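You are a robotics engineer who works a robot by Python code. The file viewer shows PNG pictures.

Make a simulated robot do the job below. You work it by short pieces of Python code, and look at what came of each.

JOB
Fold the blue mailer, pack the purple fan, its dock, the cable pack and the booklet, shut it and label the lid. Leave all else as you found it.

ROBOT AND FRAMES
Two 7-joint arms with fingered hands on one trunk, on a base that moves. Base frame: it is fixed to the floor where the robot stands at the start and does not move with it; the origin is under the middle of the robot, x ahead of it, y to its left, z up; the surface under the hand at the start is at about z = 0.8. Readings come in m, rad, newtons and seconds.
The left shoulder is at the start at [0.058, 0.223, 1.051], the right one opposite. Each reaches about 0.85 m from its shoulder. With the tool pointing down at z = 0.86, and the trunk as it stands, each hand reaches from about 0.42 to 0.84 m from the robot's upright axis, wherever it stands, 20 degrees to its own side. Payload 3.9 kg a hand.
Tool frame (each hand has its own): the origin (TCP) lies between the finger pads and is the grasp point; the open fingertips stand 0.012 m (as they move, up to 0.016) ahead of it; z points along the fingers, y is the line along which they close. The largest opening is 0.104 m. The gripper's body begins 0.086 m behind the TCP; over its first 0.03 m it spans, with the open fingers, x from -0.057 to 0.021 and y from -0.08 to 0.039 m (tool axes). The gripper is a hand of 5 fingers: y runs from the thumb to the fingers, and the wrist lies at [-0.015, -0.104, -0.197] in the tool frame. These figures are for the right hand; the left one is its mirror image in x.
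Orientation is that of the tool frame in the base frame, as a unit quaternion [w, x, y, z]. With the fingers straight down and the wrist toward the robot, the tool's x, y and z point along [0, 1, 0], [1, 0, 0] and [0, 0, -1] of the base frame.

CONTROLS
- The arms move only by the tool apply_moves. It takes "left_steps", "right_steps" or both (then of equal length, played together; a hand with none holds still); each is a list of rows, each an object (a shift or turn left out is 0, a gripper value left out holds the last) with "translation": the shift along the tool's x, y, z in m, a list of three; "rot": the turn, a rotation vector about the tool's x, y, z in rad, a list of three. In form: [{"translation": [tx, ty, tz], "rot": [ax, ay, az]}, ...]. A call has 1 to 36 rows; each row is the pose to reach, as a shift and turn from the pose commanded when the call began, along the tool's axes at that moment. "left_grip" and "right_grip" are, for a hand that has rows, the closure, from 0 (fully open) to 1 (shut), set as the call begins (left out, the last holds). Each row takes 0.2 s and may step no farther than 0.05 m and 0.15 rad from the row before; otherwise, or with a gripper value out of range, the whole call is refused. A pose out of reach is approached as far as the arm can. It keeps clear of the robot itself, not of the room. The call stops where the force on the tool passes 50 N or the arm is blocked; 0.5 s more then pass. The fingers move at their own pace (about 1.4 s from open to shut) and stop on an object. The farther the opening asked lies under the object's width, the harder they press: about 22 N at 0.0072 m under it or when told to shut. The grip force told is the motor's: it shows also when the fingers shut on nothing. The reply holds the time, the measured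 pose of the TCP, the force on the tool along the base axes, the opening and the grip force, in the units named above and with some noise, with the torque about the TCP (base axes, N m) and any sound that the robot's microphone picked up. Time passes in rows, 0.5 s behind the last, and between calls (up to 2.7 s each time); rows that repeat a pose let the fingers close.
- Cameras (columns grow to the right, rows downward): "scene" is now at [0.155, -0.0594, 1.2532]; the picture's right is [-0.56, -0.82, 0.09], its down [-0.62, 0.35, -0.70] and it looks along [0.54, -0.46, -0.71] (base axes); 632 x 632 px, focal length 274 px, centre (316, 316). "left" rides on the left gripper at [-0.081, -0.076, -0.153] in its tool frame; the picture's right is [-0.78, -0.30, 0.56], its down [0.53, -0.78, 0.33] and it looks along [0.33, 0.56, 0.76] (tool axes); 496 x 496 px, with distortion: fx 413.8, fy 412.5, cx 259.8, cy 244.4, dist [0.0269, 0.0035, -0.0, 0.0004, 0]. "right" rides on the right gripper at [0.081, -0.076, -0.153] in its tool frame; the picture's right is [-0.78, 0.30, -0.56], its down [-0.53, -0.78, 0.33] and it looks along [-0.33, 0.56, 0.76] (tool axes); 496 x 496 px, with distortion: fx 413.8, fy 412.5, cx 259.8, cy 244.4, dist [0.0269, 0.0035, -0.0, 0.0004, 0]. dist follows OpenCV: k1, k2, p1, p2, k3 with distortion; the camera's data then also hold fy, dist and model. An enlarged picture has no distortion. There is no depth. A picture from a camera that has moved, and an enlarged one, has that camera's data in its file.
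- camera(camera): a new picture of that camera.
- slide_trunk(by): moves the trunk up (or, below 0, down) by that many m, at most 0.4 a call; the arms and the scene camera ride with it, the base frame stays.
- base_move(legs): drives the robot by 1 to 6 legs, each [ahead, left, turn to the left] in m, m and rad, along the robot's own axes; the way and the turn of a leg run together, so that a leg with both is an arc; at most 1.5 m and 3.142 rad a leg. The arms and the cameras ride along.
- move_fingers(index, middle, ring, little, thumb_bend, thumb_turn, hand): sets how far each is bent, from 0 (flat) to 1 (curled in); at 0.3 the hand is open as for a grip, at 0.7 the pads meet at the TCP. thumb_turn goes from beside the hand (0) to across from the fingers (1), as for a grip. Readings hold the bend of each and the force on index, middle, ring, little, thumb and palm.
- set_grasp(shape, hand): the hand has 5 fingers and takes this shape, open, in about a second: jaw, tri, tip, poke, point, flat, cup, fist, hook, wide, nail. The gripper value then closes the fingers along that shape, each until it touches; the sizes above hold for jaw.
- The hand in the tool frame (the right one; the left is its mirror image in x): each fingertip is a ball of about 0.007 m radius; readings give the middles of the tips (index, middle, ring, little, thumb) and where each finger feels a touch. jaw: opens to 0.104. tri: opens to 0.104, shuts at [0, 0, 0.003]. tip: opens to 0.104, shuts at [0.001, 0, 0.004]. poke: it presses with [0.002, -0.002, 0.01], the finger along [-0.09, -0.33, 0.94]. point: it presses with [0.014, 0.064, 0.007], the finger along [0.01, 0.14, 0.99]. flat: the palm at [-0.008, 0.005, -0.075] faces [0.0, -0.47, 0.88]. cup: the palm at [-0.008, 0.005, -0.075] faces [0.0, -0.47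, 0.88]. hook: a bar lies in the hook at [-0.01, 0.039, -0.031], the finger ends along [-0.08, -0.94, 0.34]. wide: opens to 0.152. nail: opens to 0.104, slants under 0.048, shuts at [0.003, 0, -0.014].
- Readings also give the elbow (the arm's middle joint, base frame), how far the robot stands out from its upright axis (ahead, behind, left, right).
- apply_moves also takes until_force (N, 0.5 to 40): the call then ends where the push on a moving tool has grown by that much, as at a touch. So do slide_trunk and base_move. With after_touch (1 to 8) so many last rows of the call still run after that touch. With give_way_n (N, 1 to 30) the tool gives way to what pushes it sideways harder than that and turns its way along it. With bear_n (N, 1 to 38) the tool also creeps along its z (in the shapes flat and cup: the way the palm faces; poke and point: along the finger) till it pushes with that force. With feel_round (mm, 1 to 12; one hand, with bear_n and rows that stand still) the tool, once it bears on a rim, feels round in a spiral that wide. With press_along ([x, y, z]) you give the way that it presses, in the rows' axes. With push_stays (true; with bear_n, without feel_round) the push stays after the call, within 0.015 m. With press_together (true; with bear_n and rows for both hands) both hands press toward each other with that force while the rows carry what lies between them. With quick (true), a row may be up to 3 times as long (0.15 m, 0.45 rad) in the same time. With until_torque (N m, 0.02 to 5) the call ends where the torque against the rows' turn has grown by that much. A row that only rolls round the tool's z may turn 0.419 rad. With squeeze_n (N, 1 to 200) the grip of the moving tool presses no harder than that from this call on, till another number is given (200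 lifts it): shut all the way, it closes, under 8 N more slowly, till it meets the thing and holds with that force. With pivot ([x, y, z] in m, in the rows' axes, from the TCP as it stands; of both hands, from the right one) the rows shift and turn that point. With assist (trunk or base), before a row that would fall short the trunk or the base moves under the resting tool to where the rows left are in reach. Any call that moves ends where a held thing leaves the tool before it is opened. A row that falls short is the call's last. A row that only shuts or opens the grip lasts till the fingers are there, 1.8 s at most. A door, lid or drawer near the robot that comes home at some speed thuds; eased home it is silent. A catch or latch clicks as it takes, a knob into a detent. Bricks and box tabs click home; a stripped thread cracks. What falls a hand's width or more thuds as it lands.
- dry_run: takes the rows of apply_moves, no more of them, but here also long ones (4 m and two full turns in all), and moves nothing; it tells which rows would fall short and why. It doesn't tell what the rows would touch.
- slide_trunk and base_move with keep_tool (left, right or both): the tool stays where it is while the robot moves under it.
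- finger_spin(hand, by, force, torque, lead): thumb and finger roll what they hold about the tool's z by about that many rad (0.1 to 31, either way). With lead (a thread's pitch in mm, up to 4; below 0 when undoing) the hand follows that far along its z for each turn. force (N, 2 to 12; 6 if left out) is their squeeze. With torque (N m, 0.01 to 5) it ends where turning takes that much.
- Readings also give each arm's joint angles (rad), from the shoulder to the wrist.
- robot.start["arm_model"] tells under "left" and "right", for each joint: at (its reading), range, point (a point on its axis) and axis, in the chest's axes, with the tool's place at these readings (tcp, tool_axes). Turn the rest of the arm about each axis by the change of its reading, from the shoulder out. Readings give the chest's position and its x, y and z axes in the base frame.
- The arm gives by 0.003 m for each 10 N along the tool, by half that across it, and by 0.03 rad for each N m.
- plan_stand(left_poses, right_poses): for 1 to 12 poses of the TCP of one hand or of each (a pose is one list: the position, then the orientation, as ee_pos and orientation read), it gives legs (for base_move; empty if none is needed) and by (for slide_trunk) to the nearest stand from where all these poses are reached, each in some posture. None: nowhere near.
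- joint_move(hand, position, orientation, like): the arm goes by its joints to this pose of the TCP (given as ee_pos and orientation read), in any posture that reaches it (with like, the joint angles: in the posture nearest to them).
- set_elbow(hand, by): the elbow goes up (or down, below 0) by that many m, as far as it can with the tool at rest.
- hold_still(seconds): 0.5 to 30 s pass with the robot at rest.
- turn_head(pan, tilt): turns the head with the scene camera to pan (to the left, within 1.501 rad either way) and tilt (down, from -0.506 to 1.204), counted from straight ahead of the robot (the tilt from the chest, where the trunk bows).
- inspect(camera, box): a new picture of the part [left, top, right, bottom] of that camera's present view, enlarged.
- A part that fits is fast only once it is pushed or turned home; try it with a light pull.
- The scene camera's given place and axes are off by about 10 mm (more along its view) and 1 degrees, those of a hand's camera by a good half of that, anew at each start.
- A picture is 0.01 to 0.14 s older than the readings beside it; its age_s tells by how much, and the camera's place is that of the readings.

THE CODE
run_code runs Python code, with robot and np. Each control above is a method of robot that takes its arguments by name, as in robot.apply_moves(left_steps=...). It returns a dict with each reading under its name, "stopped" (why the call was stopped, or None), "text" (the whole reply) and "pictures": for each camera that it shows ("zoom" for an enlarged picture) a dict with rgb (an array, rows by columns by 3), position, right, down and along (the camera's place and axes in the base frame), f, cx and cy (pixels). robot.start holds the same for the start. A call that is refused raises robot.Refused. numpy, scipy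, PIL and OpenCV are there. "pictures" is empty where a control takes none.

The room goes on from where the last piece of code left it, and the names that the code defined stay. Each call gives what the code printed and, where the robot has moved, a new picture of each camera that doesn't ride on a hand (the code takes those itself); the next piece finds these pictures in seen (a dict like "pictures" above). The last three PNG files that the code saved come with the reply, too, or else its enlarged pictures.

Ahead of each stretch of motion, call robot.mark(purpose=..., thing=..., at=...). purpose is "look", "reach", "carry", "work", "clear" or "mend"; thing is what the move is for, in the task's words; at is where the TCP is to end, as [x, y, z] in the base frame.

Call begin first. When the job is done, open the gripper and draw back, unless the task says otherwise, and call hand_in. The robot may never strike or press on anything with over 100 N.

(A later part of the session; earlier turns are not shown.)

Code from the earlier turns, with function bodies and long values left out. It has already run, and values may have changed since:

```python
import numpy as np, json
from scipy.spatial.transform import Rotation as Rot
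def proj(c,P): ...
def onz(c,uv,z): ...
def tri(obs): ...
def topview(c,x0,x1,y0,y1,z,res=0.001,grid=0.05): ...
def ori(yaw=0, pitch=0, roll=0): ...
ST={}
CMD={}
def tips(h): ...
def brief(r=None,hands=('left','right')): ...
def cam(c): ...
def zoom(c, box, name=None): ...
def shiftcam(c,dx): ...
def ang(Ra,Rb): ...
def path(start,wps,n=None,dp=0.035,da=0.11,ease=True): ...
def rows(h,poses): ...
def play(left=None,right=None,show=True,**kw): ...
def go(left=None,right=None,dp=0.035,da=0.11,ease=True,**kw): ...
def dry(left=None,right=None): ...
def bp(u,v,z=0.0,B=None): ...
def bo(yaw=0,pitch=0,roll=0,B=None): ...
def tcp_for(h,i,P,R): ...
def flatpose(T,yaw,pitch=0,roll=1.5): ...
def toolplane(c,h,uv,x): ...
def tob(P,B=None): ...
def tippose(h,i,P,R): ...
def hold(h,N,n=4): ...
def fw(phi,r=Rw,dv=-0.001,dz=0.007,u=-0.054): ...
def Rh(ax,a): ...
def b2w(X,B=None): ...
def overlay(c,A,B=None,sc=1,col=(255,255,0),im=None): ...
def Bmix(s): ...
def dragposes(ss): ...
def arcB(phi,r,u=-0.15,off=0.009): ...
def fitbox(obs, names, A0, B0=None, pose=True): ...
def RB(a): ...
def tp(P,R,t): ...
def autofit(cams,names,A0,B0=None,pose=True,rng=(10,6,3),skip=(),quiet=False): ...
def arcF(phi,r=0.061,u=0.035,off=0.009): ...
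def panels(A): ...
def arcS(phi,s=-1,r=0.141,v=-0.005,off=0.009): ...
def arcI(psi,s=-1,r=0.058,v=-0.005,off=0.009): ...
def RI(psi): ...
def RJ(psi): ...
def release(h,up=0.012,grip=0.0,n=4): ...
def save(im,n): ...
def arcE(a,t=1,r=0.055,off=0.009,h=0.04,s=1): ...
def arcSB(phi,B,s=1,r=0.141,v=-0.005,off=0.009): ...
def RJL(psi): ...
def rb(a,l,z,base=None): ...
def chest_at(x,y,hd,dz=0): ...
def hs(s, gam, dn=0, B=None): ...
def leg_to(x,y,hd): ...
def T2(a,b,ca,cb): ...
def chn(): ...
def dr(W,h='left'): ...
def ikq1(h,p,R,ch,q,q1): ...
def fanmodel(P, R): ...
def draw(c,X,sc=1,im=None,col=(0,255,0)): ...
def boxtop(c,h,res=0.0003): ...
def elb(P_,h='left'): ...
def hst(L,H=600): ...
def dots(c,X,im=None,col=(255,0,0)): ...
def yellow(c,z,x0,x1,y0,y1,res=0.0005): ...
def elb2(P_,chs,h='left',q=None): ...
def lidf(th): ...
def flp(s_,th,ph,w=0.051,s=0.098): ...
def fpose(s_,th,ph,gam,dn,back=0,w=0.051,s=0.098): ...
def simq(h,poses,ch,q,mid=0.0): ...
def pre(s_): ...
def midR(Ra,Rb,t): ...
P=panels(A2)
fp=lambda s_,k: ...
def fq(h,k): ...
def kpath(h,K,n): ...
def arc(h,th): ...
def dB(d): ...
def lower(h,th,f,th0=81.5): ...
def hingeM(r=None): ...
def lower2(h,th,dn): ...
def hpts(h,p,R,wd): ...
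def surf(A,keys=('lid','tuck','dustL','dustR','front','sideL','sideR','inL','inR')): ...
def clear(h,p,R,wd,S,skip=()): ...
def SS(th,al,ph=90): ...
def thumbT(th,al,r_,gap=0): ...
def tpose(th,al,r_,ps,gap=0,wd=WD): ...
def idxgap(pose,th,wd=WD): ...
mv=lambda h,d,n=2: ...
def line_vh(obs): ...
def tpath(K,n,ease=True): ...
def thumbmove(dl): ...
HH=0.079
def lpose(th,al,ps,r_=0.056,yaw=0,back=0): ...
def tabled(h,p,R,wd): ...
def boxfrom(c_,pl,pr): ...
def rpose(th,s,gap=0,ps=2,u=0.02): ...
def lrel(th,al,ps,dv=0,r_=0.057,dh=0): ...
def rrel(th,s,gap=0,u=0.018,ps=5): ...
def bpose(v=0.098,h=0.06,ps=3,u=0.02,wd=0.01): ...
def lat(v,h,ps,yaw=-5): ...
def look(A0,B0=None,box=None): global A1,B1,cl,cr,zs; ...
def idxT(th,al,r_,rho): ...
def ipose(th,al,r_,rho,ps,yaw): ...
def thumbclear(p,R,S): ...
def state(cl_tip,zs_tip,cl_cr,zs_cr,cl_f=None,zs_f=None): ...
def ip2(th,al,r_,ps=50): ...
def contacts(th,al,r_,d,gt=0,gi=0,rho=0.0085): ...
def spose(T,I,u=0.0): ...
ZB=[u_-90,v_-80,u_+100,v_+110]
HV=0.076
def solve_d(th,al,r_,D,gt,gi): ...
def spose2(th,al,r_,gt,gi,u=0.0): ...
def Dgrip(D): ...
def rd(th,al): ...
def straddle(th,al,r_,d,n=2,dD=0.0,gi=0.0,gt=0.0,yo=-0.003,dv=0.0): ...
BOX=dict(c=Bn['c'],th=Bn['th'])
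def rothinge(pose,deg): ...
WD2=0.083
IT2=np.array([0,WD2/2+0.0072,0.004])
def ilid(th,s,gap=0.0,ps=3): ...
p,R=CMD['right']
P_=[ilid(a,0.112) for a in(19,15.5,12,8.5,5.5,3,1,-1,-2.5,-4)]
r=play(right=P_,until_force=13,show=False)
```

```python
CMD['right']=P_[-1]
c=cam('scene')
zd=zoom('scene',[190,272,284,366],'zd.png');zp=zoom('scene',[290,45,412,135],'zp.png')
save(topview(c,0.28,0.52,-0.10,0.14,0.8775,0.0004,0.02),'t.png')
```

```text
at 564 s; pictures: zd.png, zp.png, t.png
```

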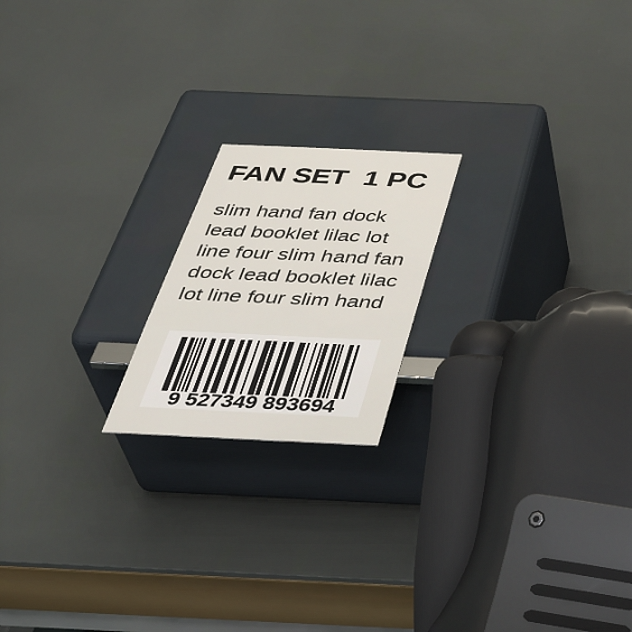

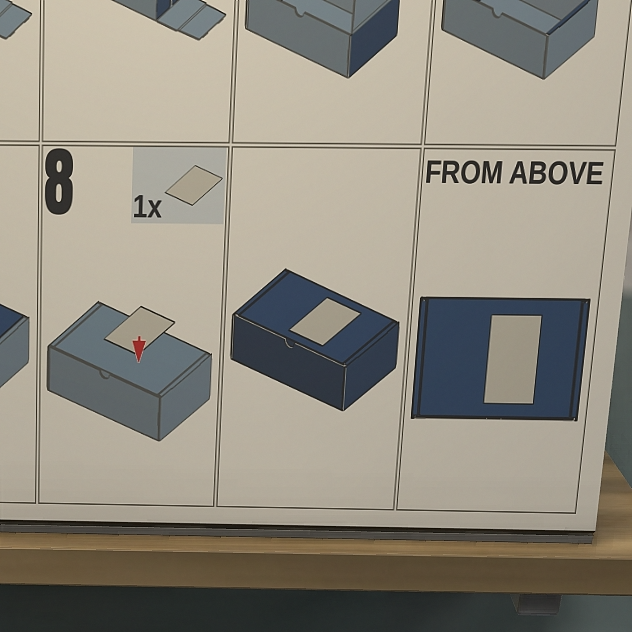

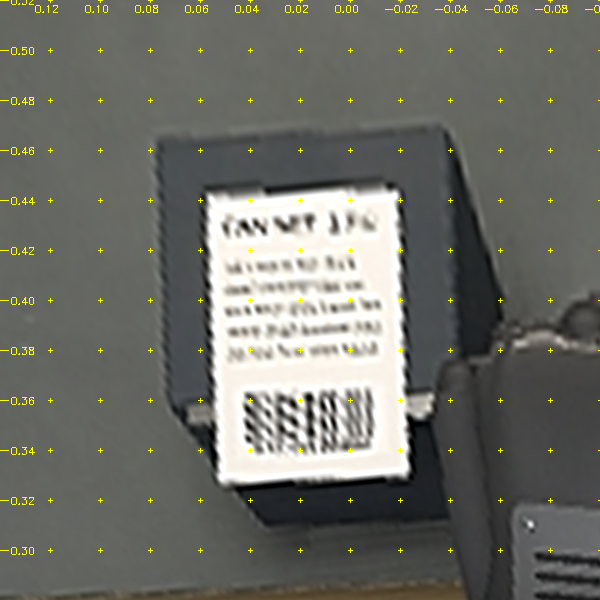

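```python
print(BOX)
print(CMD)
s=cam('scene')
save(s['rgb'],'s.png') if False else None
```

```text
{'c': array([ 0.5025, -0.2686]), 'th': 11.628044448491558}
{'left': (array([ 0.33 , -0.135,  0.925]), array([[ 0.0872,  0.5571,  0.8259],
       [ 0.9962, -0.0487, -0.0723],
       [ 0.    ,  0.829 , -0.5592]])), 'right': (array([ 0.4191, -0.2857,  0.8839]), array([[-0.2016,  0.9781,  0.0513],
       [ 0.9795,  0.2013,  0.0105],
       [ 0.    ,  0.0523, -0.9986]]))}
at 564 s; pictures: none, as the robot has not moved
```

```python
s=cam('scene')
save(s['rgb'],'a.png')
l=cam('left'); r_=cam('right')
save(hst([l['rgb'],r_['rgb']],600),'b.png')
print(s['position'],s['along'])
import dis
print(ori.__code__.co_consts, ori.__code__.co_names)
print(ori(0,0),ori(0,90))
print(ST.keys() if isinstance(ST,dict) else ST)
```

```text
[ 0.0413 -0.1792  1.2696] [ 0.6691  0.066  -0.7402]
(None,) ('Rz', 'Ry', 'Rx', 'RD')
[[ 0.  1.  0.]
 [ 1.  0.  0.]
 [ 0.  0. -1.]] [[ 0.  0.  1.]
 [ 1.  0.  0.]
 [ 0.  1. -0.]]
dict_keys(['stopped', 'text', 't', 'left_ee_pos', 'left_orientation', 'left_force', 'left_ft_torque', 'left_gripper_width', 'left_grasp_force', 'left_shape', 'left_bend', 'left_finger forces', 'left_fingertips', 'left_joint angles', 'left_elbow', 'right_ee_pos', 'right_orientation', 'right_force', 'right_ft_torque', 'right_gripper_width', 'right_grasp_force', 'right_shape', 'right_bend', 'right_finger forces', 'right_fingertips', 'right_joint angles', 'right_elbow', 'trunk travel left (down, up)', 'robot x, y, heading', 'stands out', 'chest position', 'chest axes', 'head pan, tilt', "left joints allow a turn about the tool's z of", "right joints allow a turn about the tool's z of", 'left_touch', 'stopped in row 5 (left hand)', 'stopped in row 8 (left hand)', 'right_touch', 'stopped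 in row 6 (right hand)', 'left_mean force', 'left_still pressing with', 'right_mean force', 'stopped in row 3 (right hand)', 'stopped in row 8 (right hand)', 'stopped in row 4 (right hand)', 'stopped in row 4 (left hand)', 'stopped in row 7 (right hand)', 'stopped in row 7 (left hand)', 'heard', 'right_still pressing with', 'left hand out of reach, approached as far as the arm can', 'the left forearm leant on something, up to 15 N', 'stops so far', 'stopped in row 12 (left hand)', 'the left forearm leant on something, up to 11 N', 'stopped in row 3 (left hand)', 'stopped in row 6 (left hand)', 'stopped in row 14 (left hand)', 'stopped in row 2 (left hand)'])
at 564 s; pictures: a.png, b.png
```

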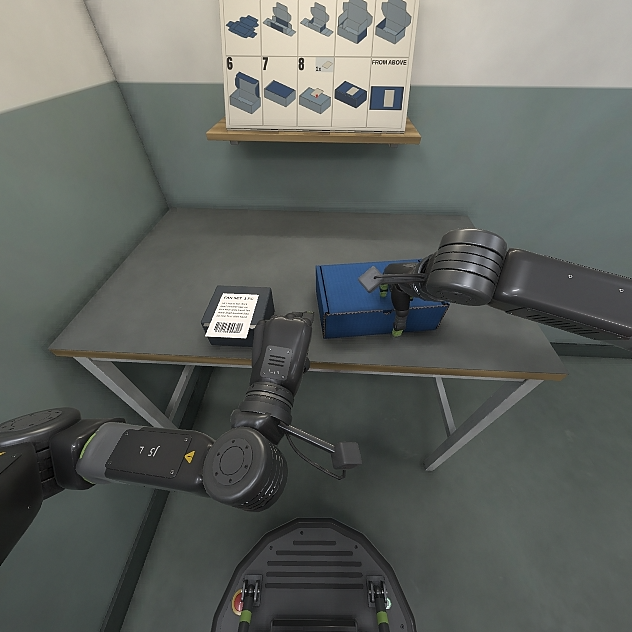

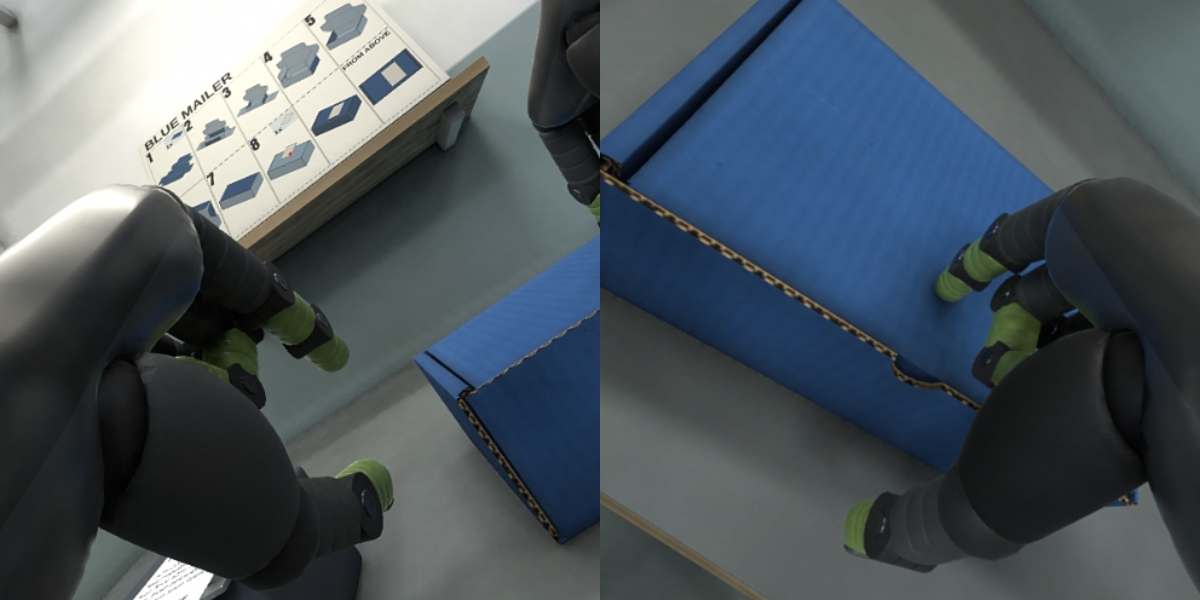

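```python
zp1=zoom('scene',[362,55,412,118])
zp2=zoom('scene',[295,55,372,120])
zd=zoom('scene',[190,272,290,362])
save(zp1['rgb'],'a.png'); save(zp2['rgb'],'b.png'); save(zd['rgb'],'c.png')
print(zp1['rgb'].shape)
```

```text
(632, 632, 3)
at 564 s; pictures: a.png, b.png, c.png
```

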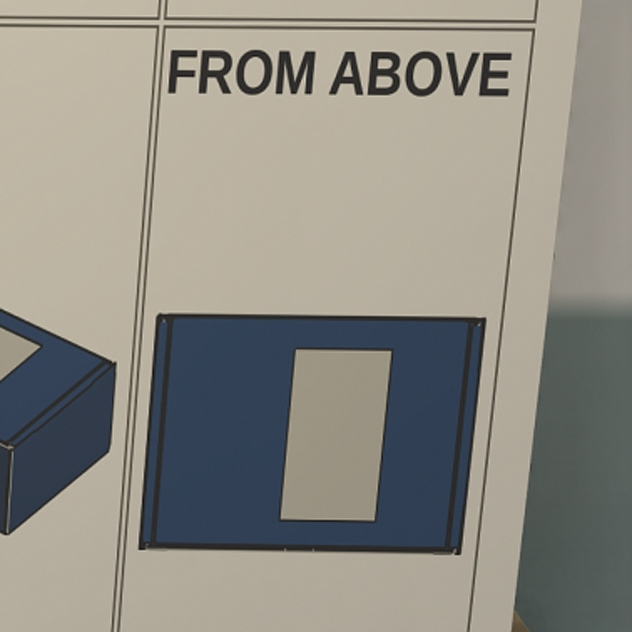

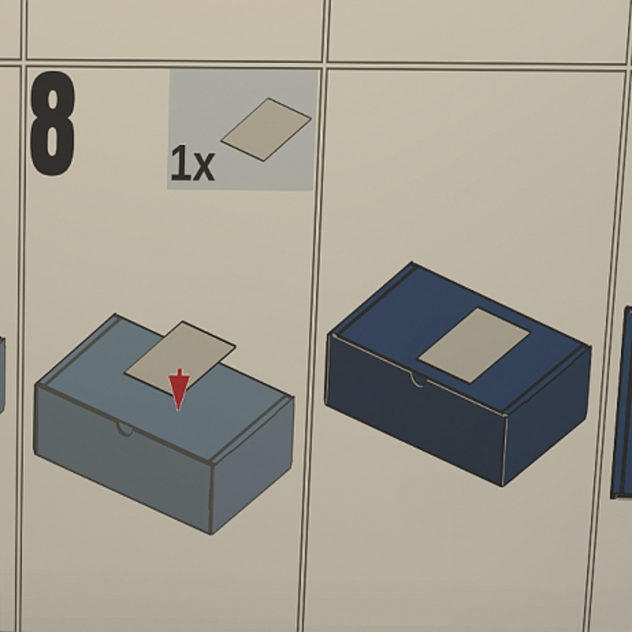

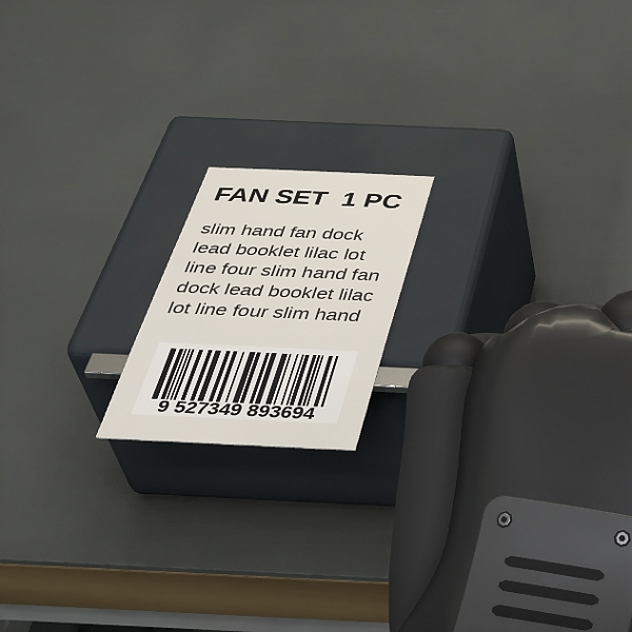

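```python
import cv2
src=np.float32([(157,314),(486,318),(460,554),(139,549)])
dst=np.float32([(-.5,.5),(.5,.5),(.5,-.5),(-.5,-.5)])
H=cv2.getPerspectiveTransform(src,dst)
lab=cv2.perspectiveTransform(np.float32([[(296,349),(392,350),(376,521),(280,520)]]),H)[0]
print(lab,lab.mean(0))
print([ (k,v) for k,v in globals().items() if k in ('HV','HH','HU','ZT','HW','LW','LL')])
print(bp(0.1,0,0),bp(0,0.1,0))
zb=zoom('scene',[305,225,465,385])
save(zb['rgb'],'a.png')
print(brief())
for k in ['left_joint angles','right_joint angles','left_elbow','right_elbow','left_fingertips','right_fingertips','left_bend','chest position','trunk travel left (down, up)']: print(k,ST[k])
```

```text
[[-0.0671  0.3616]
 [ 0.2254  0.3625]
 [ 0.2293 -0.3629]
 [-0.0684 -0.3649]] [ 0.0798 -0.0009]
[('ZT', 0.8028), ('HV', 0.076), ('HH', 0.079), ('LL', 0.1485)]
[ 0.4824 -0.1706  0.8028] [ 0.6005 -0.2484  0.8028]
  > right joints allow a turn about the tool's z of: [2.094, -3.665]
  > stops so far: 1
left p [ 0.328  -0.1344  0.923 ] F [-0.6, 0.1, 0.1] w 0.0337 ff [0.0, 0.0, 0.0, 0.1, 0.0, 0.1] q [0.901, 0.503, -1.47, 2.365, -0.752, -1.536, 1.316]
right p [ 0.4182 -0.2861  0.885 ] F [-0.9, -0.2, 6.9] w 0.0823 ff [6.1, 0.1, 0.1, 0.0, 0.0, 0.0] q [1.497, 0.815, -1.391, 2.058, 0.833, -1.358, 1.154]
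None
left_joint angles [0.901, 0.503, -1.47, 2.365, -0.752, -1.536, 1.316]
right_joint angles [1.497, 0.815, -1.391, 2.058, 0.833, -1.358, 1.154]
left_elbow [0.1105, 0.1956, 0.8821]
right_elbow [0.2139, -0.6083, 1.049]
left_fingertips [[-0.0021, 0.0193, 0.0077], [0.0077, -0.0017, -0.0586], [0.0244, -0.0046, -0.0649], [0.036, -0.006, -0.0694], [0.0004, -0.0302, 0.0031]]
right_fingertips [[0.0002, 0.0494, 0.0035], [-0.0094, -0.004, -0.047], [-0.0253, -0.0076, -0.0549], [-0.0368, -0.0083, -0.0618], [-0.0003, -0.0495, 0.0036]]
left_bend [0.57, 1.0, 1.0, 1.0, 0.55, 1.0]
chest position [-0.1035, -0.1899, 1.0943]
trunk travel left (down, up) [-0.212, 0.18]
at 564 s; pictures: a.png
```

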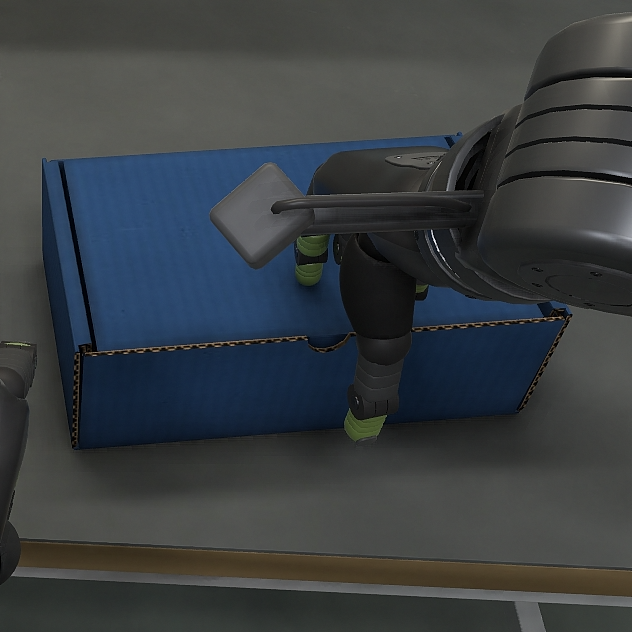

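```python
am=robot.start['arm_model']['left']
print([ (np.round(j['range'],2).tolist()) for j in (am['joints'] if 'joints' in am else am)] if True else '')
P=hpts('left',np.zeros(3),np.eye(3),0.0)
print(type(P), len(P))
try:
    for x in P: print(x if not isinstance(x,np.ndarray) else np.round(x,3))
except Exception as e: print(e)
```

```text
Traceback (most recent call last):
  File "code252", line 2, in <module>
    print([ (np.round(j['range'],2).tolist()) for j in (am['joints'] if 'joints' in am else am)] if True else '')
                      ~^^^^^^^^^
TypeError: string indices must be integers, not 'str'
at 564 s; pictures: none, as the robot has not moved
```

```python
am=robot.start['arm_model']['left']
for k,v in am.items(): print(k,np.round(v,3).tolist() if not isinstance(v,(dict,str)) else v)
P=hpts('left',np.zeros(3),np.eye(3),0.0)
print(type(P), len(P))
for x in P: print(x if not isinstance(x,np.ndarray) else np.round(x,3))
```

```text
at [1.454, -0.071, -1.041, 1.667, 0.569, -2.01, 1.222]
range [[-1.152, 2.967], [-0.401, 2.566], [-2.566, 2.566], [0.035, 2.513], [-2.862, 2.862], [-2.007, 2.007], [-3.002, 3.002]]
point [[0.039, 0.156, 0.0], [0.039, 0.225, 0.0], [0.136, 0.218, -0.011], [0.364, 0.185, -0.027], [0.374, 0.1, 0.022], [0.354, -0.075, 0.128], [0.394, -0.075, 0.091]]
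axis [[-0.0, -1.0, 0.002], [0.116, 0.002, 0.993], [-0.991, 0.071, 0.115], [-0.135, -0.506, -0.852], [0.097, 0.849, -0.52], [-0.646, -0.344, -0.682], [-0.727, 0.003, 0.687]]
Traceback (most recent call last):
  File "code253", line 2, in <module>
    for k,v in am.items(): print(k,np.round(v,3).tolist() if not isinstance(v,(dict,str)) else v)
                                   ~~~~~~~~^^^^^
numpy._core._exceptions._UFuncOutputCastingError: Cannot cast ufunc 'multiply' output from dtype('float64') to dtype('bool') with casting rule 'same_kind'
at 564 s; pictures: none, as the robot has not moved
```

```python
P=hpts('left',np.zeros(3),np.eye(3),0.0)
print(type(P), len(P))
for x in P: print(x if not isinstance(x,np.ndarray) else np.round(x,3))
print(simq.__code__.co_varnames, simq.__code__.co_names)
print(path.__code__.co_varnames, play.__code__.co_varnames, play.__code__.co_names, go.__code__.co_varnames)
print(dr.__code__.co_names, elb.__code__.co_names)
```

```text
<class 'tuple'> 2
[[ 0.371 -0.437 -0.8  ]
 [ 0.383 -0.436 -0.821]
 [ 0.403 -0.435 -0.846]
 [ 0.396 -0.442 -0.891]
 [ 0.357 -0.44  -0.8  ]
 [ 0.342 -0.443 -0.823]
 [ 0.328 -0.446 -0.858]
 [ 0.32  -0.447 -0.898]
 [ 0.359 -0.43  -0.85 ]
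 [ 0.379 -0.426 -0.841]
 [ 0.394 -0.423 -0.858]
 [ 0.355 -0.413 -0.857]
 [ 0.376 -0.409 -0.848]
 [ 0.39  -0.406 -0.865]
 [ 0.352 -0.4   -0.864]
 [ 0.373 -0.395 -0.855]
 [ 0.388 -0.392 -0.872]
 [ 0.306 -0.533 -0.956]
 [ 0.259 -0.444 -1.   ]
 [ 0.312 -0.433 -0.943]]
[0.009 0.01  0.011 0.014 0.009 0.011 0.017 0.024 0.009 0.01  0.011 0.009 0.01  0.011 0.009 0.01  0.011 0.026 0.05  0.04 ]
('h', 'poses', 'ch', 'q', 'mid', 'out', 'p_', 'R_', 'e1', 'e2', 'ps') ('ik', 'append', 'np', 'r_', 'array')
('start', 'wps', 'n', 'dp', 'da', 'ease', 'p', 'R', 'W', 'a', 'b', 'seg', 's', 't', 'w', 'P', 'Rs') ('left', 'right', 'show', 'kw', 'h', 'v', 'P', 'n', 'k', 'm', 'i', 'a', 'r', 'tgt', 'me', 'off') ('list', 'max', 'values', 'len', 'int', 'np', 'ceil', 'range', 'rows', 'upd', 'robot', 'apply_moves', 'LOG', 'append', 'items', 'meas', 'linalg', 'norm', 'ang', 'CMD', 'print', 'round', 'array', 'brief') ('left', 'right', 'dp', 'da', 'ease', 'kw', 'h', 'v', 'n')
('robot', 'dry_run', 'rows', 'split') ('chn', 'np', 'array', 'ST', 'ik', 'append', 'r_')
at 564 s; pictures: none, as the robot has not moved
```

```python
def hand_tool(h,wd):
    Pb,rad=hpts(h,np.zeros(3),np.eye(3),wd)
    return np.array([bp(*x) for x in Pb]),rad
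Pt,rad=hand_tool('left',0.0)
print(np.c_[Pt,rad].round(3))
q0=np.array(ST['left_joint angles'])
def simpath(h,wps,n=None,ch=None,q=None,start=None,every=3):
    P_=path(start or CMD[h],wps,n)
    o=simq(h,P_,ch or chn(),np.array(ST[h+'_joint angles']) if q is None else q)
    o=np.array(o)
    for i in list(range(0,len(o),every))+[len(o)-1]: print(i,np.round(P_[i][0],3),np.round(o[i],2))
    return P_,o
for pit in (70,80,88):
    print('pitch',pit)
    simpath('left',[(np.array([0.295,-0.06,0.90]),ori(-3,pit-8)),(np.array([0.295,0.015,0.878]),ori(2,pit)),(np.array([0.342,0.015,0.878]),ori(2,pit))])
```

```text
[[ 0.     0.007  0.003  0.009]
 [-0.002  0.019 -0.018  0.01 ]
 [-0.005  0.039 -0.043  0.011]
 [-0.01   0.03  -0.088  0.014]
 [-0.    -0.007  0.003  0.009]
 [-0.    -0.023 -0.02   0.011]
 [-0.    -0.037 -0.055  0.017]
 [-0.    -0.045 -0.095  0.024]
 [ 0.009 -0.004 -0.047  0.009]
 [ 0.009  0.017 -0.038  0.01 ]
 [ 0.009  0.032 -0.055  0.011]
 [ 0.026 -0.004 -0.054  0.009]
 [ 0.026  0.017 -0.045  0.01 ]
 [ 0.026  0.032 -0.062  0.011]
 [ 0.04  -0.004 -0.061  0.009]
 [ 0.04   0.017 -0.052  0.01 ]
 [ 0.04   0.032 -0.069  0.011]
 [-0.081 -0.076 -0.153  0.026]
 [ 0.015 -0.104 -0.197  0.05 ]
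 [ 0.015 -0.05  -0.14   0.04 ]]
pitch 70
Traceback (most recent call last):
  File "code255", line 15, in <module>
    simpath('left',[(np.array([0.295,-0.06,0.90]),ori(-3,pit-8)),(np.array([0.295,0.015,0.878]),ori(2,pit)),(np.array([0.342,0.015,0.878]),ori(2,pit))])
    ~~~~~~~^^^^^^^^^^^^^^^^^^^^^^^^^^^^^^^^^^^^^^^^^^^^^^^^^^^^^^^^^^^^^^^^^^^^^^^^^^^^^^^^^^^^^^^^^^^^^^^^^^^^^^^^^^^^^^^^^^^^^^^^^^^^^^^^^^^^^^^^^^^^^
  File "code255", line 10, in simpath
    o=np.array(o)
ValueError: setting an array element with a sequence. The requested array has an inhomogeneous shape after 2 dimensions. The detected shape was (2, 7) + inhomogeneous part.
at 564 s; pictures: none, as the robot has not moved
```

```python
P_=path(CMD['left'],[(np.array([0.295,-0.06,0.90]),ori(-3,70))])
print(type(P_),len(P_),type(P_[0]),len(P_[0]))
print(np.shape(P_[0]) if not isinstance(P_[0],tuple) else [np.shape(x) for x in P_[0]])
o=simq('left',P_,chn(),np.array(ST['left_joint angles']))
print(type(o),len(o)); print(o[0]); print(o[1])
```

```text
<class 'list'> 3 <class 'tuple'> 2
[(3,), (3, 3)]
<class 'tuple'> 2
[[ 0.8595  0.5957 -1.519   2.3749 -0.9066 -1.4954  1.3983  0.0897  0.2221  0.8821  0.097  -0.0782  0.9223  0.      0.    ]
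 [ 0.8094  0.6926 -1.5695  2.3703 -1.0826 -1.4656  1.506   0.0648  0.2464  0.8856  0.0852 -0.0558  0.8958  0.      0.    ]
 [ 0.7628  0.7806 -1.6119  2.3457 -1.2551 -1.4572  1.627   0.0415  0.2669  0.8918  0.075  -0.0335  0.8694  0.      0.    ]]
[ 0.7628  0.7806 -1.6119  2.3457 -1.2551 -1.4572  1.627 ]
at 564 s; pictures: none, as the robot has not moved
```

```python
np.set_printoptions(linewidth=200,suppress=True)
def simpath(h,wps,n=None,ch=None,q=None,start=None,every=3):
    P_=path(start or CMD[h],wps,n)
    o,qq=simq(h,P_,ch or chn(),np.array(ST[h+'_joint angles']) if q is None else q)
    for i in list(range(0,len(o),every))+[len(o)-1]: print(i,np.round(P_[i][0],3),np.round(o[i],2))
    return P_,qq
for pit in (70,80,88):
    print('pitch',pit)
    P_,qq=simpath('left',[(np.array([0.295,-0.06,0.90]),ori(-3,pit-8)),(np.array([0.295,0.015,0.878]),ori(2,pit)),(np.array([0.342,0.015,0.878]),ori(2,pit))])
    st=P_[-1]
    simpath('left',[(np.array([0.33,0.0,0.93]),ori(2,pit)),(np.array([0.40,-0.15,0.96]),ori(6,72)),(bp(-0.0205,-0.045,0.11),bo(0,70))],q=qq,start=st,every=4)
```

```text
pitch 70
0 [ 0.315 -0.114  0.918] [ 0.87  0.57 -1.5   2.4  -0.83 -1.53  1.35  0.1   0.22  0.88  0.09 -0.08  0.93  0.    0.  ]
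3 [ 0.295 -0.017  0.887] [ 0.75  0.92 -1.59  2.38 -1.19 -1.44  1.69  0.02  0.3   0.92  0.07  0.    0.87  0.    0.  ]
6 [0.342 0.015 0.878] [ 0.79  0.93 -1.54  2.21 -1.2  -1.39  1.85  0.02  0.3   0.92  0.12  0.02  0.85  0.    0.  ]
6 [0.342 0.015 0.878] [ 0.79  0.93 -1.54  2.21 -1.2  -1.39  1.85  0.02  0.3   0.92  0.12  0.02  0.85  0.    0.  ]
0 [0.335 0.011 0.904] [ 0.81  0.94 -1.53  2.3  -1.16 -1.4   1.77  0.03  0.3   0.93  0.11  0.02  0.87  0.    0.  ]
4 [ 0.359 -0.069  0.953] [ 0.9   0.62 -1.46  2.27 -1.03 -1.52  1.46  0.1   0.23  0.89  0.14 -0.07  0.92  0.    0.  ]
8 [ 0.422 -0.2    0.954] [ 0.97  0.12 -1.44  1.81 -1.01 -1.56  1.39  0.16  0.08  0.88  0.2  -0.22  0.92  0.    0.  ]
12 [ 0.463 -0.298  0.913] [ 0.97 -0.24 -1.45  1.25 -1.05 -1.54  1.55  0.16 -0.04  0.89  0.24 -0.33  0.88  0.    0.  ]
12 [ 0.463 -0.298  0.913] [ 0.97 -0.24 -1.45  1.25 -1.05 -1.54  1.55  0.16 -0.04  0.89  0.24 -0.33  0.88  0.    0.  ]
pitch 80
0 [ 0.316 -0.115  0.918] [ 0.86  0.58 -1.52  2.38 -0.91 -1.51  1.38  0.09  0.22  0.88  0.09 -0.08  0.92  0.    0.  ]
3 [ 0.295 -0.018  0.888] [ 0.74  0.88 -1.64  2.26 -1.41 -1.48  1.8   0.02  0.29  0.91  0.08 -0.    0.84  0.    0.  ]
6 [0.342 0.015 0.878] [ 0.78  0.88 -1.59  2.08 -1.42 -1.47  1.96  0.03  0.29  0.91  0.13  0.02  0.81  0.    0.  ]
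6 [0.342 0.015 0.878] [ 0.78  0.88 -1.59  2.08 -1.42 -1.47  1.96  0.03  0.29  0.91  0.13  0.02  0.81  0.    0.  ]
0 [0.335 0.011 0.904] [ 0.8   0.9  -1.58  2.18 -1.39 -1.46  1.89  0.03  0.29  0.92  0.12  0.02  0.84  0.    0.  ]
4 [ 0.359 -0.069  0.953] [ 0.89  0.62 -1.49  2.23 -1.14 -1.5   1.52  0.09  0.23  0.89  0.14 -0.07  0.9   0.    0.  ]
8 [ 0.422 -0.2    0.954] [ 0.96  0.12 -1.43  1.81 -1.02 -1.55  1.38  0.16  0.08  0.87  0.2  -0.22  0.92  0.    0.  ]
12 [ 0.463 -0.298  0.913] [ 0.96 -0.24 -1.44  1.25 -1.06 -1.53  1.54  0.16 -0.04  0.88  0.24 -0.33  0.88  0.    0.  ]
12 [ 0.463 -0.298  0.913] [ 0.96 -0.24 -1.44  1.25 -1.06 -1.53  1.54  0.16 -0.04  0.88  0.24 -0.33  0.88  0.    0.  ]
pitch 88
0 [ 0.321 -0.127  0.922] [ 0.88  0.53 -1.51  2.36 -0.87 -1.52  1.36  0.1   0.2   0.88  0.1  -0.09  0.93  0.    0.  ]
3 [ 0.296 -0.075  0.905] [ 0.77  0.72 -1.65  2.27 -1.38 -1.48  1.67  0.05  0.25  0.88  0.08 -0.05  0.85  0.    0.  ]
6 [0.295 0.015 0.878] [ 0.72  0.89 -1.67  2.07 -1.64 -1.61  1.99  0.02  0.29  0.9   0.09  0.02  0.78  0.    0.  ]
8 [0.342 0.015 0.878] [ 0.79  0.83 -1.62  1.96 -1.56 -1.55  2.04  0.04  0.28  0.9   0.14  0.02  0.78  0.    0.  ]
0 [0.335 0.011 0.904] [ 0.8   0.86 -1.61  2.06 -1.54 -1.53  1.97  0.04  0.29  0.91  0.13  0.02  0.81  0.    0.  ]
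4 [ 0.359 -0.069  0.953] [ 0.88  0.62 -1.51  2.18 -1.23 -1.5   1.57  0.09  0.23  0.89  0.15 -0.07  0.89  0.    0.  ]
8 [ 0.422 -0.2    0.954] [ 0.96  0.12 -1.43  1.81 -1.02 -1.55  1.38  0.16  0.08  0.87  0.2  -0.22  0.92  0.    0.  ]
12 [ 0.463 -0.298  0.913] [ 0.96 -0.24 -1.44  1.25 -1.06 -1.53  1.54  0.16 -0.04  0.88  0.24 -0.33  0.88  0.    0.  ]
12 [ 0.463 -0.298  0.913] [ 0.96 -0.24 -1.44  1.25 -1.06 -1.53  1.54  0.16 -0.04  0.88  0.24 -0.33  0.88  0.    0.  ]
at 564 s; pictures: none, as the robot has not moved
```

```python
pr,Rr=CMD['right']
WR=[(pr+np.array([0,0,0.028]),Rr),(bp(-0.04,-0.03,0.135),bo(42,0)),(bp(-0.07,0.03,0.14),bo(85,0))]
WL=[(np.array([0.298,-0.06,0.90]),ori(-2,74)),(np.array([0.297,0.015,0.878]),ori(2.5,85))]
PR,qr=simpath('right',WR)
PL,ql=simpath('left',WL)
print(dr(WL,'left')); print(dr(WR,'right'))
WL2=WL+[(np.array([0.337,0.015,0.878]),ori(2.5,85)),(np.array([0.335,0.012,0.915]),ori(2.5,70)),(np.array([0.40,-0.15,0.965]),ori(6,70)),(bp(-0.0205,-0.045,0.11),bo(0,70))]
print(dr(WL2,'left'))
simpath('right',[(bp(-0.0205,0.042,0.085),bo(90,0)),(bp(-0.0205,-0.042,0.085),bo(90,0))],q=qr,start=PR[-1]);
```

```text
0 [ 0.419 -0.286  0.909] [ 1.54  0.81 -1.36  2.04  0.91 -1.39  1.12  0.21 -0.61  1.06  0.31 -0.32  1.1   0.    0.  ]
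3 [ 0.43  -0.291  0.926] [ 1.57  0.86 -1.33  1.96  1.09 -1.24  0.78  0.2  -0.62  1.07  0.34 -0.35  1.12  0.    0.  ]
6 [ 0.461 -0.306  0.935] [ 1.58  0.86 -1.3   1.73  1.39 -1.12  0.23  0.2  -0.62  1.07  0.39 -0.39  1.13  0.    0.  ]
9 [ 0.492 -0.317  0.939] [ 1.58  0.78 -1.26  1.44  1.67 -1.18 -0.34  0.22 -0.6   1.07  0.45 -0.42  1.14  0.    0.  ]
12 [ 0.518 -0.325  0.942] [ 1.6   0.64 -1.21  1.1   1.84 -1.36 -0.83  0.25 -0.56  1.07  0.51 -0.43  1.14  0.    0.  ]
15 [ 0.54  -0.33   0.943] [ 1.65  0.45 -1.2   0.69  1.9  -1.58 -1.25  0.27 -0.5   1.09  0.56 -0.43  1.14  0.    0.  ]
16 [ 0.546 -0.331  0.943] [ 1.68  0.37 -1.21  0.51  1.9  -1.65 -1.4   0.28 -0.48  1.1   0.57 -0.43  1.14  0.    0.  ]
0 [ 0.318 -0.119  0.919] [ 0.87  0.56 -1.52  2.37 -0.9  -1.52  1.37  0.1   0.21  0.88  0.1  -0.09  0.93  0.    0.  ]
3 [ 0.298 -0.04   0.894] [ 0.74  0.8  -1.64  2.24 -1.42 -1.5   1.75  0.03  0.27  0.89  0.08 -0.02  0.84  0.    0.  ]
5 [0.297 0.015 0.878] [ 0.71  0.89 -1.65  2.11 -1.59 -1.59  1.95  0.01  0.29  0.91  0.09  0.02  0.79  0.    0.  ]
every row is in reach
every row is in reach
every row is in reach
0 [ 0.547 -0.308  0.919] [ 1.65  0.31 -1.22  0.48  1.89 -1.62 -1.43  0.28 -0.46  1.09  0.58 -0.41  1.12  0.    0.  ]
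3 [ 0.53  -0.281  0.888] [ 1.57  0.34 -1.22  0.64  1.89 -1.56 -1.39  0.28 -0.47  1.06  0.57 -0.38  1.09  0.    0.  ]
5 [ 0.466 -0.297  0.888] [ 1.48  0.61 -1.2   1.18  1.91 -1.46 -1.14  0.25 -0.55  1.04  0.5  -0.4   1.09  0.    0.  ]
at 564 s; pictures: scene
```

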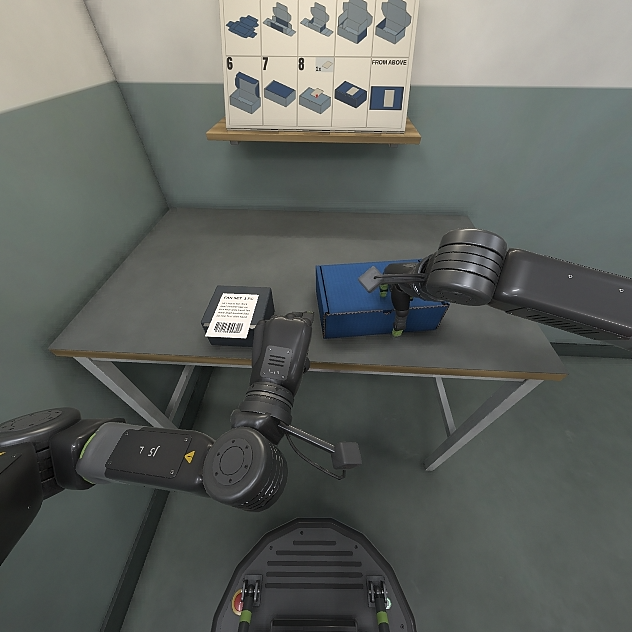

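```python
from scipy.spatial.transform import Rotation as Rot
def lean(R,a): return R@Rot.from_euler('y',-a,degrees=True).as_matrix()
RP=lean(bo(90,0),12)
print(np.round(RP,2))
WR=[(pr+np.array([0,0,0.028]),Rr),(bp(-0.04,-0.03,0.135),lean(bo(42,0),4)),(bp(-0.075,0.025,0.14),lean(bo(86,0),12))]
PR,qr=simpath('right',WR,n=18)
simpath('right',[(bp(-0.0205,0.042,0.085),RP),(bp(-0.0205,-0.042,0.085),RP)],q=qr,start=PR[-1]);
PL=path(CMD['left'],WL,18)
for i in range(0,18,2):
    Pb,rad=hpts('right',PR[i][0],PR[i][1],0.082)
    print(i,np.round(Pb[0],3),np.round(Pb[4],3))
print(dry(left=PL,right=PR) if False else dr(WR,'right'))
```

```text
[[-0.96 -0.2   0.2 ]
 [-0.2   0.98  0.04]
 [-0.21  0.   -0.98]]
0 [ 0.419 -0.286  0.908] [ 1.54  0.81 -1.36  2.04  0.9  -1.39  1.12  0.21 -0.61  1.06  0.31 -0.32  1.1   0.    0.  ]
3 [ 0.429 -0.29   0.926] [ 1.58  0.85 -1.34  1.98  1.06 -1.26  0.81  0.21 -0.62  1.07  0.33 -0.35  1.12  0.    0.  ]
6 [ 0.458 -0.304  0.935] [ 1.59  0.86 -1.32  1.79  1.3  -1.13  0.32  0.2  -0.62  1.07  0.38 -0.38  1.13  0.    0.  ]
9 [ 0.488 -0.316  0.939] [ 1.59  0.81 -1.29  1.56  1.56 -1.13 -0.23  0.21 -0.61  1.07  0.43 -0.41  1.14  0.    0.  ]
12 [ 0.511 -0.326  0.941] [ 1.58  0.75 -1.24  1.34  1.74 -1.21 -0.72  0.23 -0.59  1.07  0.47 -0.43  1.14  0.    0.  ]
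15 [ 0.531 -0.333  0.943] [ 1.59  0.66 -1.2   1.11  1.85 -1.34 -1.12  0.24 -0.57  1.07  0.51 -0.44  1.14  0.    0.  ]
17 [ 0.542 -0.337  0.943] [ 1.6   0.59 -1.19  0.96  1.88 -1.43 -1.33  0.25 -0.55  1.07  0.53 -0.44  1.14  0.    0.  ]
0 [ 0.546 -0.312  0.92 ] [ 1.57  0.54 -1.2   0.93  1.87 -1.39 -1.35  0.26 -0.53  1.06  0.54 -0.42  1.12  0.    0.  ]
3 [ 0.531 -0.281  0.888] [ 1.51  0.52 -1.21  1.01  1.86 -1.33 -1.34  0.26 -0.52  1.05  0.53 -0.39  1.08  0.    0.  ]
5 [ 0.466 -0.297  0.888] [ 1.45  0.74 -1.21  1.41  1.85 -1.26 -1.16  0.22 -0.59  1.04  0.46 -0.4   1.08  0.    0.  ]
0 [ 0.    -0.037  0.105] [ 0.    -0.133  0.1  ]
2 [ 0.004 -0.034  0.118] [-0.009 -0.129  0.113]
4 [ 0.003 -0.023  0.125] [-0.027 -0.115  0.122]
6 [-0.002 -0.008  0.13 ] [-0.049 -0.092  0.128]
8 [-0.008  0.005  0.132] [-0.07  -0.068  0.132]
10 [-0.011  0.013  0.134] [-0.087 -0.046  0.133]
12 [-0.015  0.019  0.136] [-0.101 -0.024  0.135]
14 [-0.02   0.024  0.137] [-0.112 -0.004  0.136]
16 [-0.025  0.028  0.137] [-0.12   0.015  0.137]
every row is in reach
at 564 s; pictures: scene
```

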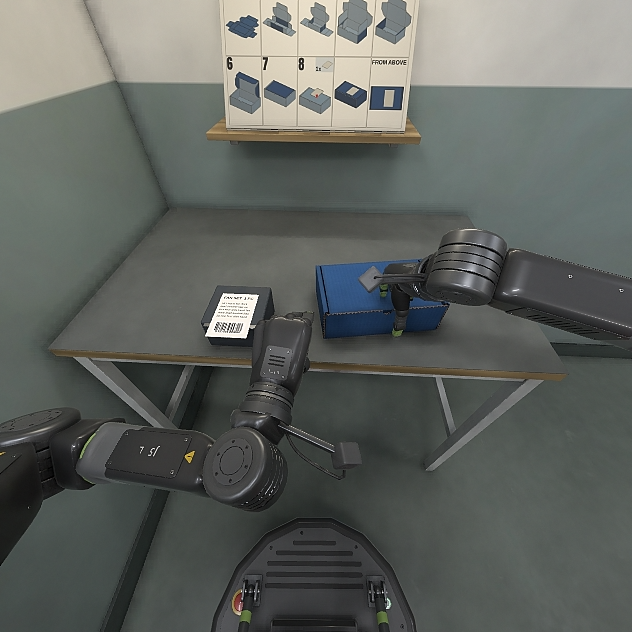

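```python
robot.mark(purpose='reach',thing='label',at=[0.297,0.015,0.878])
r=play(left=PL,right=PR,left_grip=0.72)
zb=zoom('scene',[305,225,465,385]); zd=zoom('scene',[190,272,290,372])
l=cam('left'); r_=cam('right')
save(hst([zb['rgb'],zd['rgb']],632),'a.png'); save(hst([l['rgb'],r_['rgb']],700),'b.png')
print(ST['left_fingertips'],ST['left_elbow'])
```

```text
> left joints allow a turn about the tool's z of: [2.094, -2.793]
  > right joints allow a turn about the tool's z of: [4.189, -0.698]
  > stops so far: 1
left p [0.2968 0.0164 0.8781] F [0.3, 0.0, -0.6] w 0.0296 ff [0.1, 0.1, 0.0, 0.0, 0.0, 0.1] q [0.707, 0.904, -1.648, 2.11, -1.602, -1.585, 1.962]
right p [ 0.5395 -0.338   0.9403] F [-0.1, -0.4, -0.6] w 0.081 ff [0.0, 0.0, 0.0, 0.0, 0.0, 0.0] q [1.593, 0.611, -1.18, 1.005, 1.874, -1.422, -1.307]
[[-0.0002, 0.0222, 0.0038], [0.0094, -0.0032, -0.0475], [0.0255, -0.0065, -0.055], [0.0354, -0.0074, -0.062], [0.0004, -0.0226, 0.0029]] [0.0122, 0.2937, 0.9051]
at 569 s; pictures: scene, a.png, b.png
```

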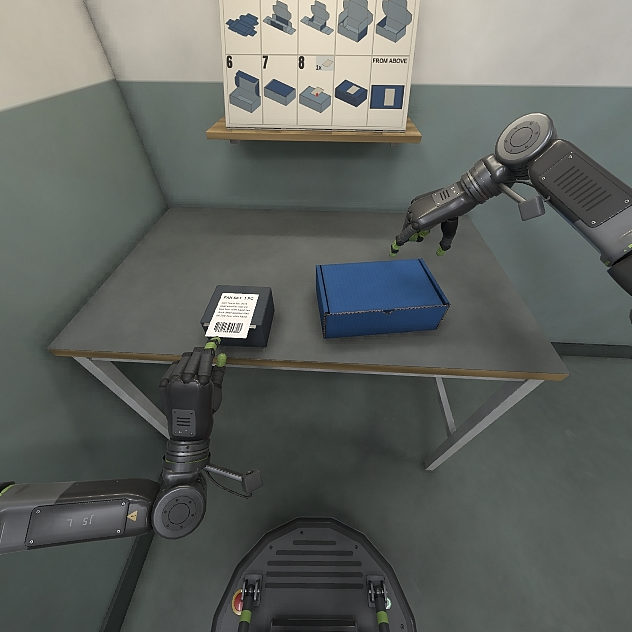

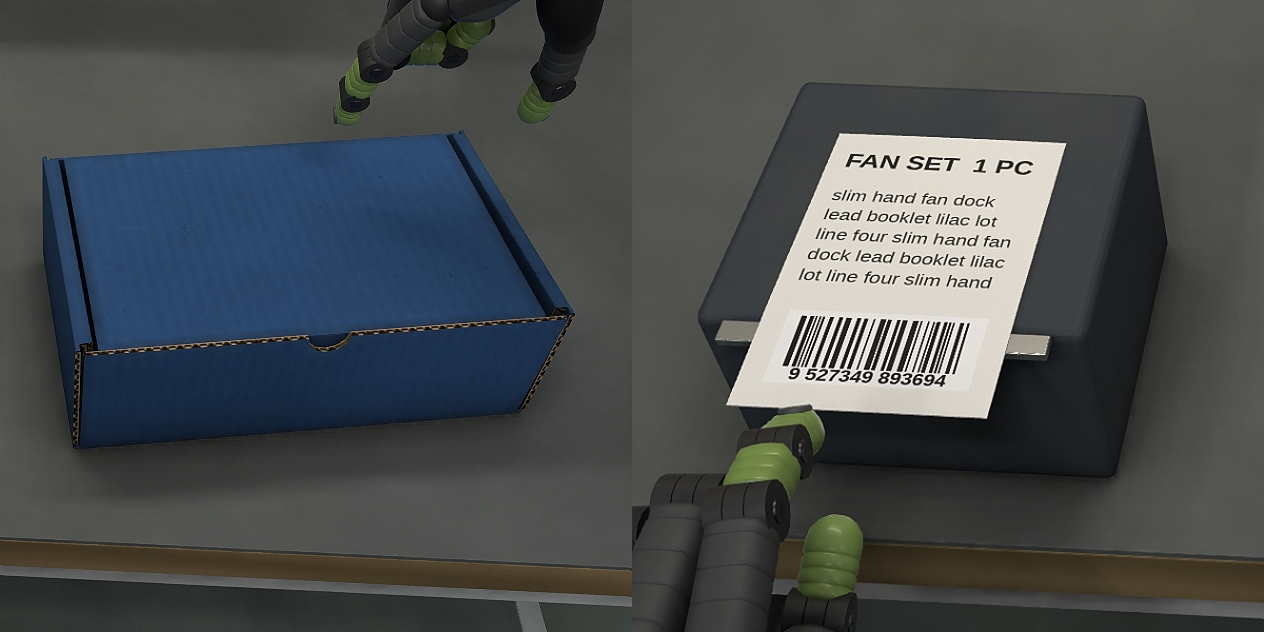

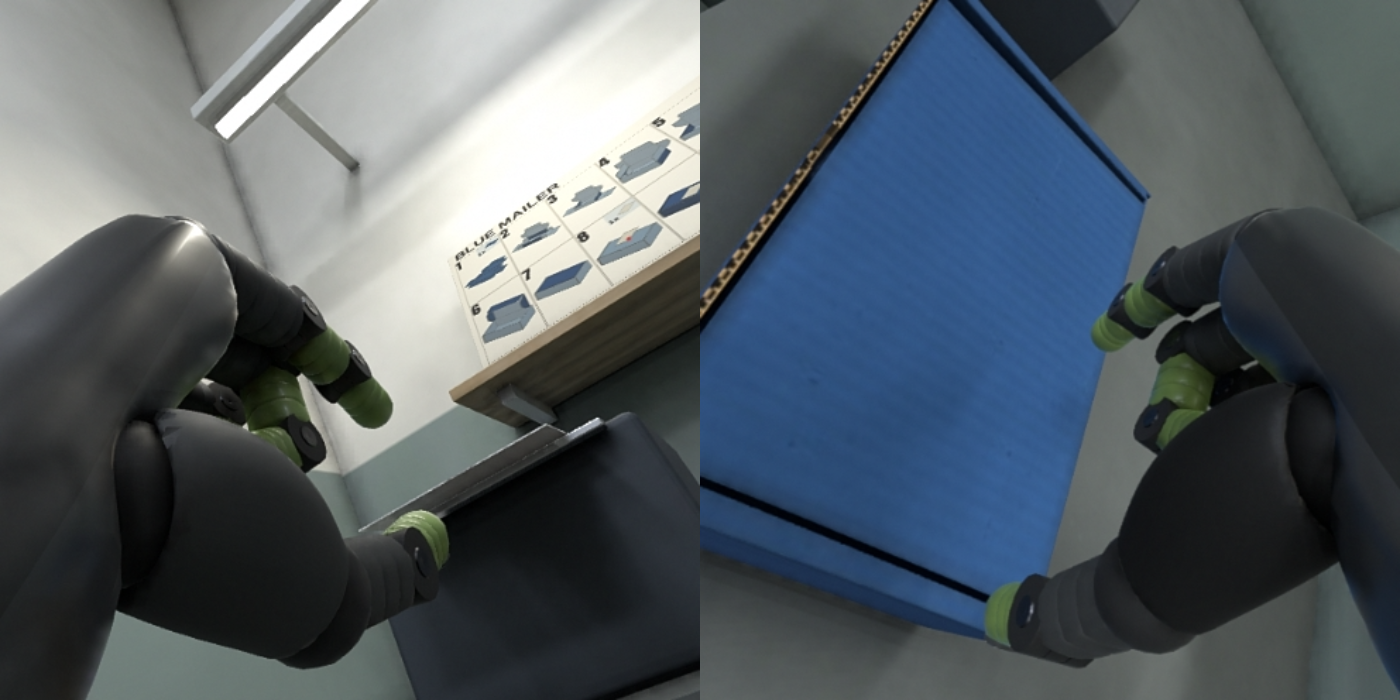

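```python
zl=zoom('left',[240,240,450,450])
im=np.clip((zl['rgb']/255.)**0.7*255,0,255).astype(np.uint8)
print(zl['rgb'].shape,zd['rgb'].shape)
save(cv2.resize(im,None,fx=2,fy=2,interpolation=cv2.INTER_CUBIC),'a.png')
for P in [(0.331,-0.0235,0.8775),(0.3275,0.0525,0.8775)]:
    print(proj(zl,np.array(P))*2,proj(zd,np.array(P)))
for t in tips('left')[[0,4]]: print(t,proj(zl,t)*2,proj(zd,t))
```

```text
(496, 496, 3) (632, 632, 3)
[654.964  244.5712] [353.1517 412.8928]
[ 50.1535 597.0123] [ 90.275  401.4748]
[0.3025 0.0164 0.8999] [ 90.9966 216.5249] [161.2773 434.116 ]
[0.2978 0.0168 0.8553] [239.4098 659.7139] [196.877 542.272]
at 569 s; pictures: a.png
```

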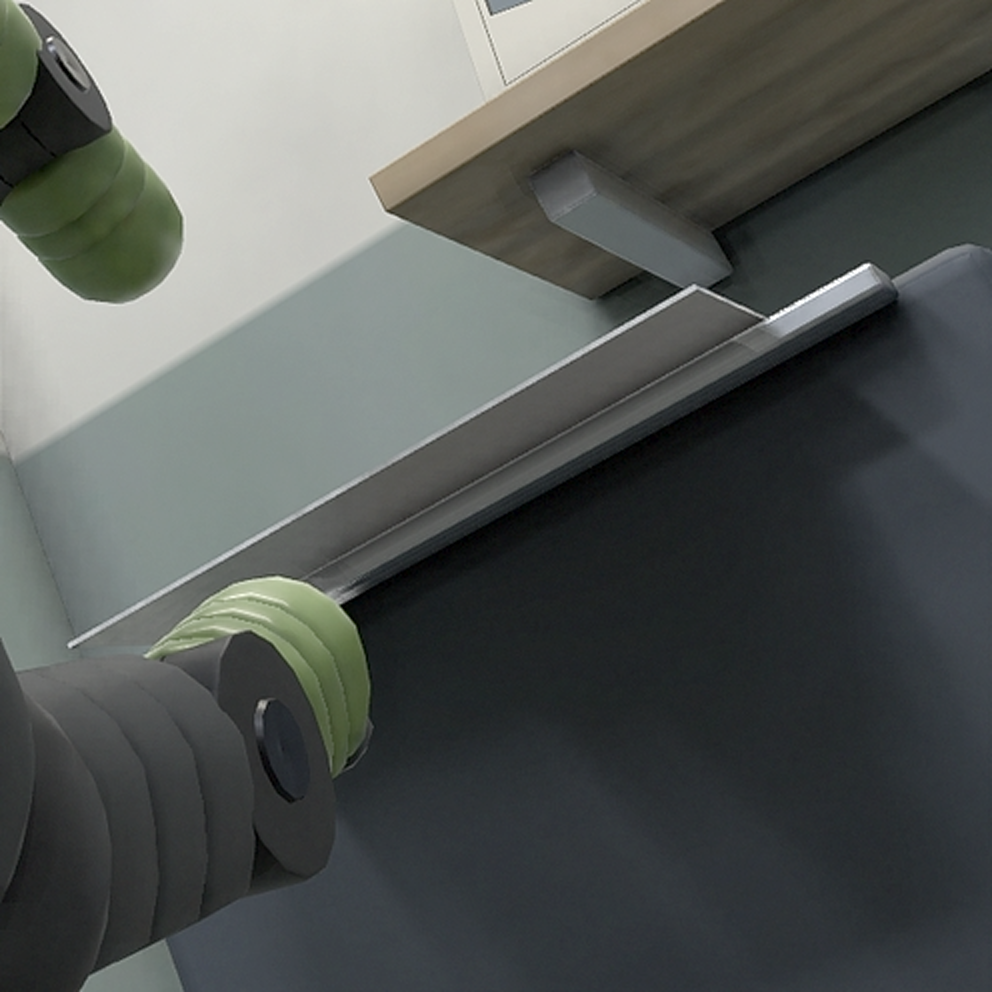

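```python
def T2(a,b): return tri([(zl,np.array(a)/2.),(zd,np.array(b,float))])
for n,a,b in [('R',(695,287),(357,418)),('L',(69,646),(95,405)),('lipR',(868,263),(414,360)),('index',(118,238),(163,428)),('thumb',(293,655),(201,540))]:
    print(n,T2(a,b))
for px in [(208,133),(434,143),(357,418),(95,405),(414,360),(84,344)]:
    print(px,onz(zd,px,0.8745).round(4))
```

```text
R (array([ 0.3329, -0.0238,  0.8727]), [0.0005786022487454122, 0.0005786022487454044])
L (array([0.33  , 0.0538, 0.8725]), [0.00015895777165168595, 0.0001589577716516567])
lipR (array([ 0.356 , -0.0348,  0.8723]), [0.0007793544321423346, 0.0007793544321423007])
index (array([0.3059, 0.0171, 0.8982]), [0.0005699721762095334, 0.0005699721762095058])
thumb (array([0.2999, 0.0149, 0.8543]), [0.00163210890816779, 0.001632108908167783])
(208, 133) [0.443  0.0574 0.8745]
(434, 143) [ 0.4458 -0.0185  0.8745]
(357, 418) [ 0.3315 -0.0239  0.8745]
(95, 405) [0.3286 0.0525 0.8745]
(414, 360) [ 0.3542 -0.0348  0.8745]
(84, 344) [0.3504 0.0642 0.8745]
at 569 s; pictures: none, as the robot has not moved
```

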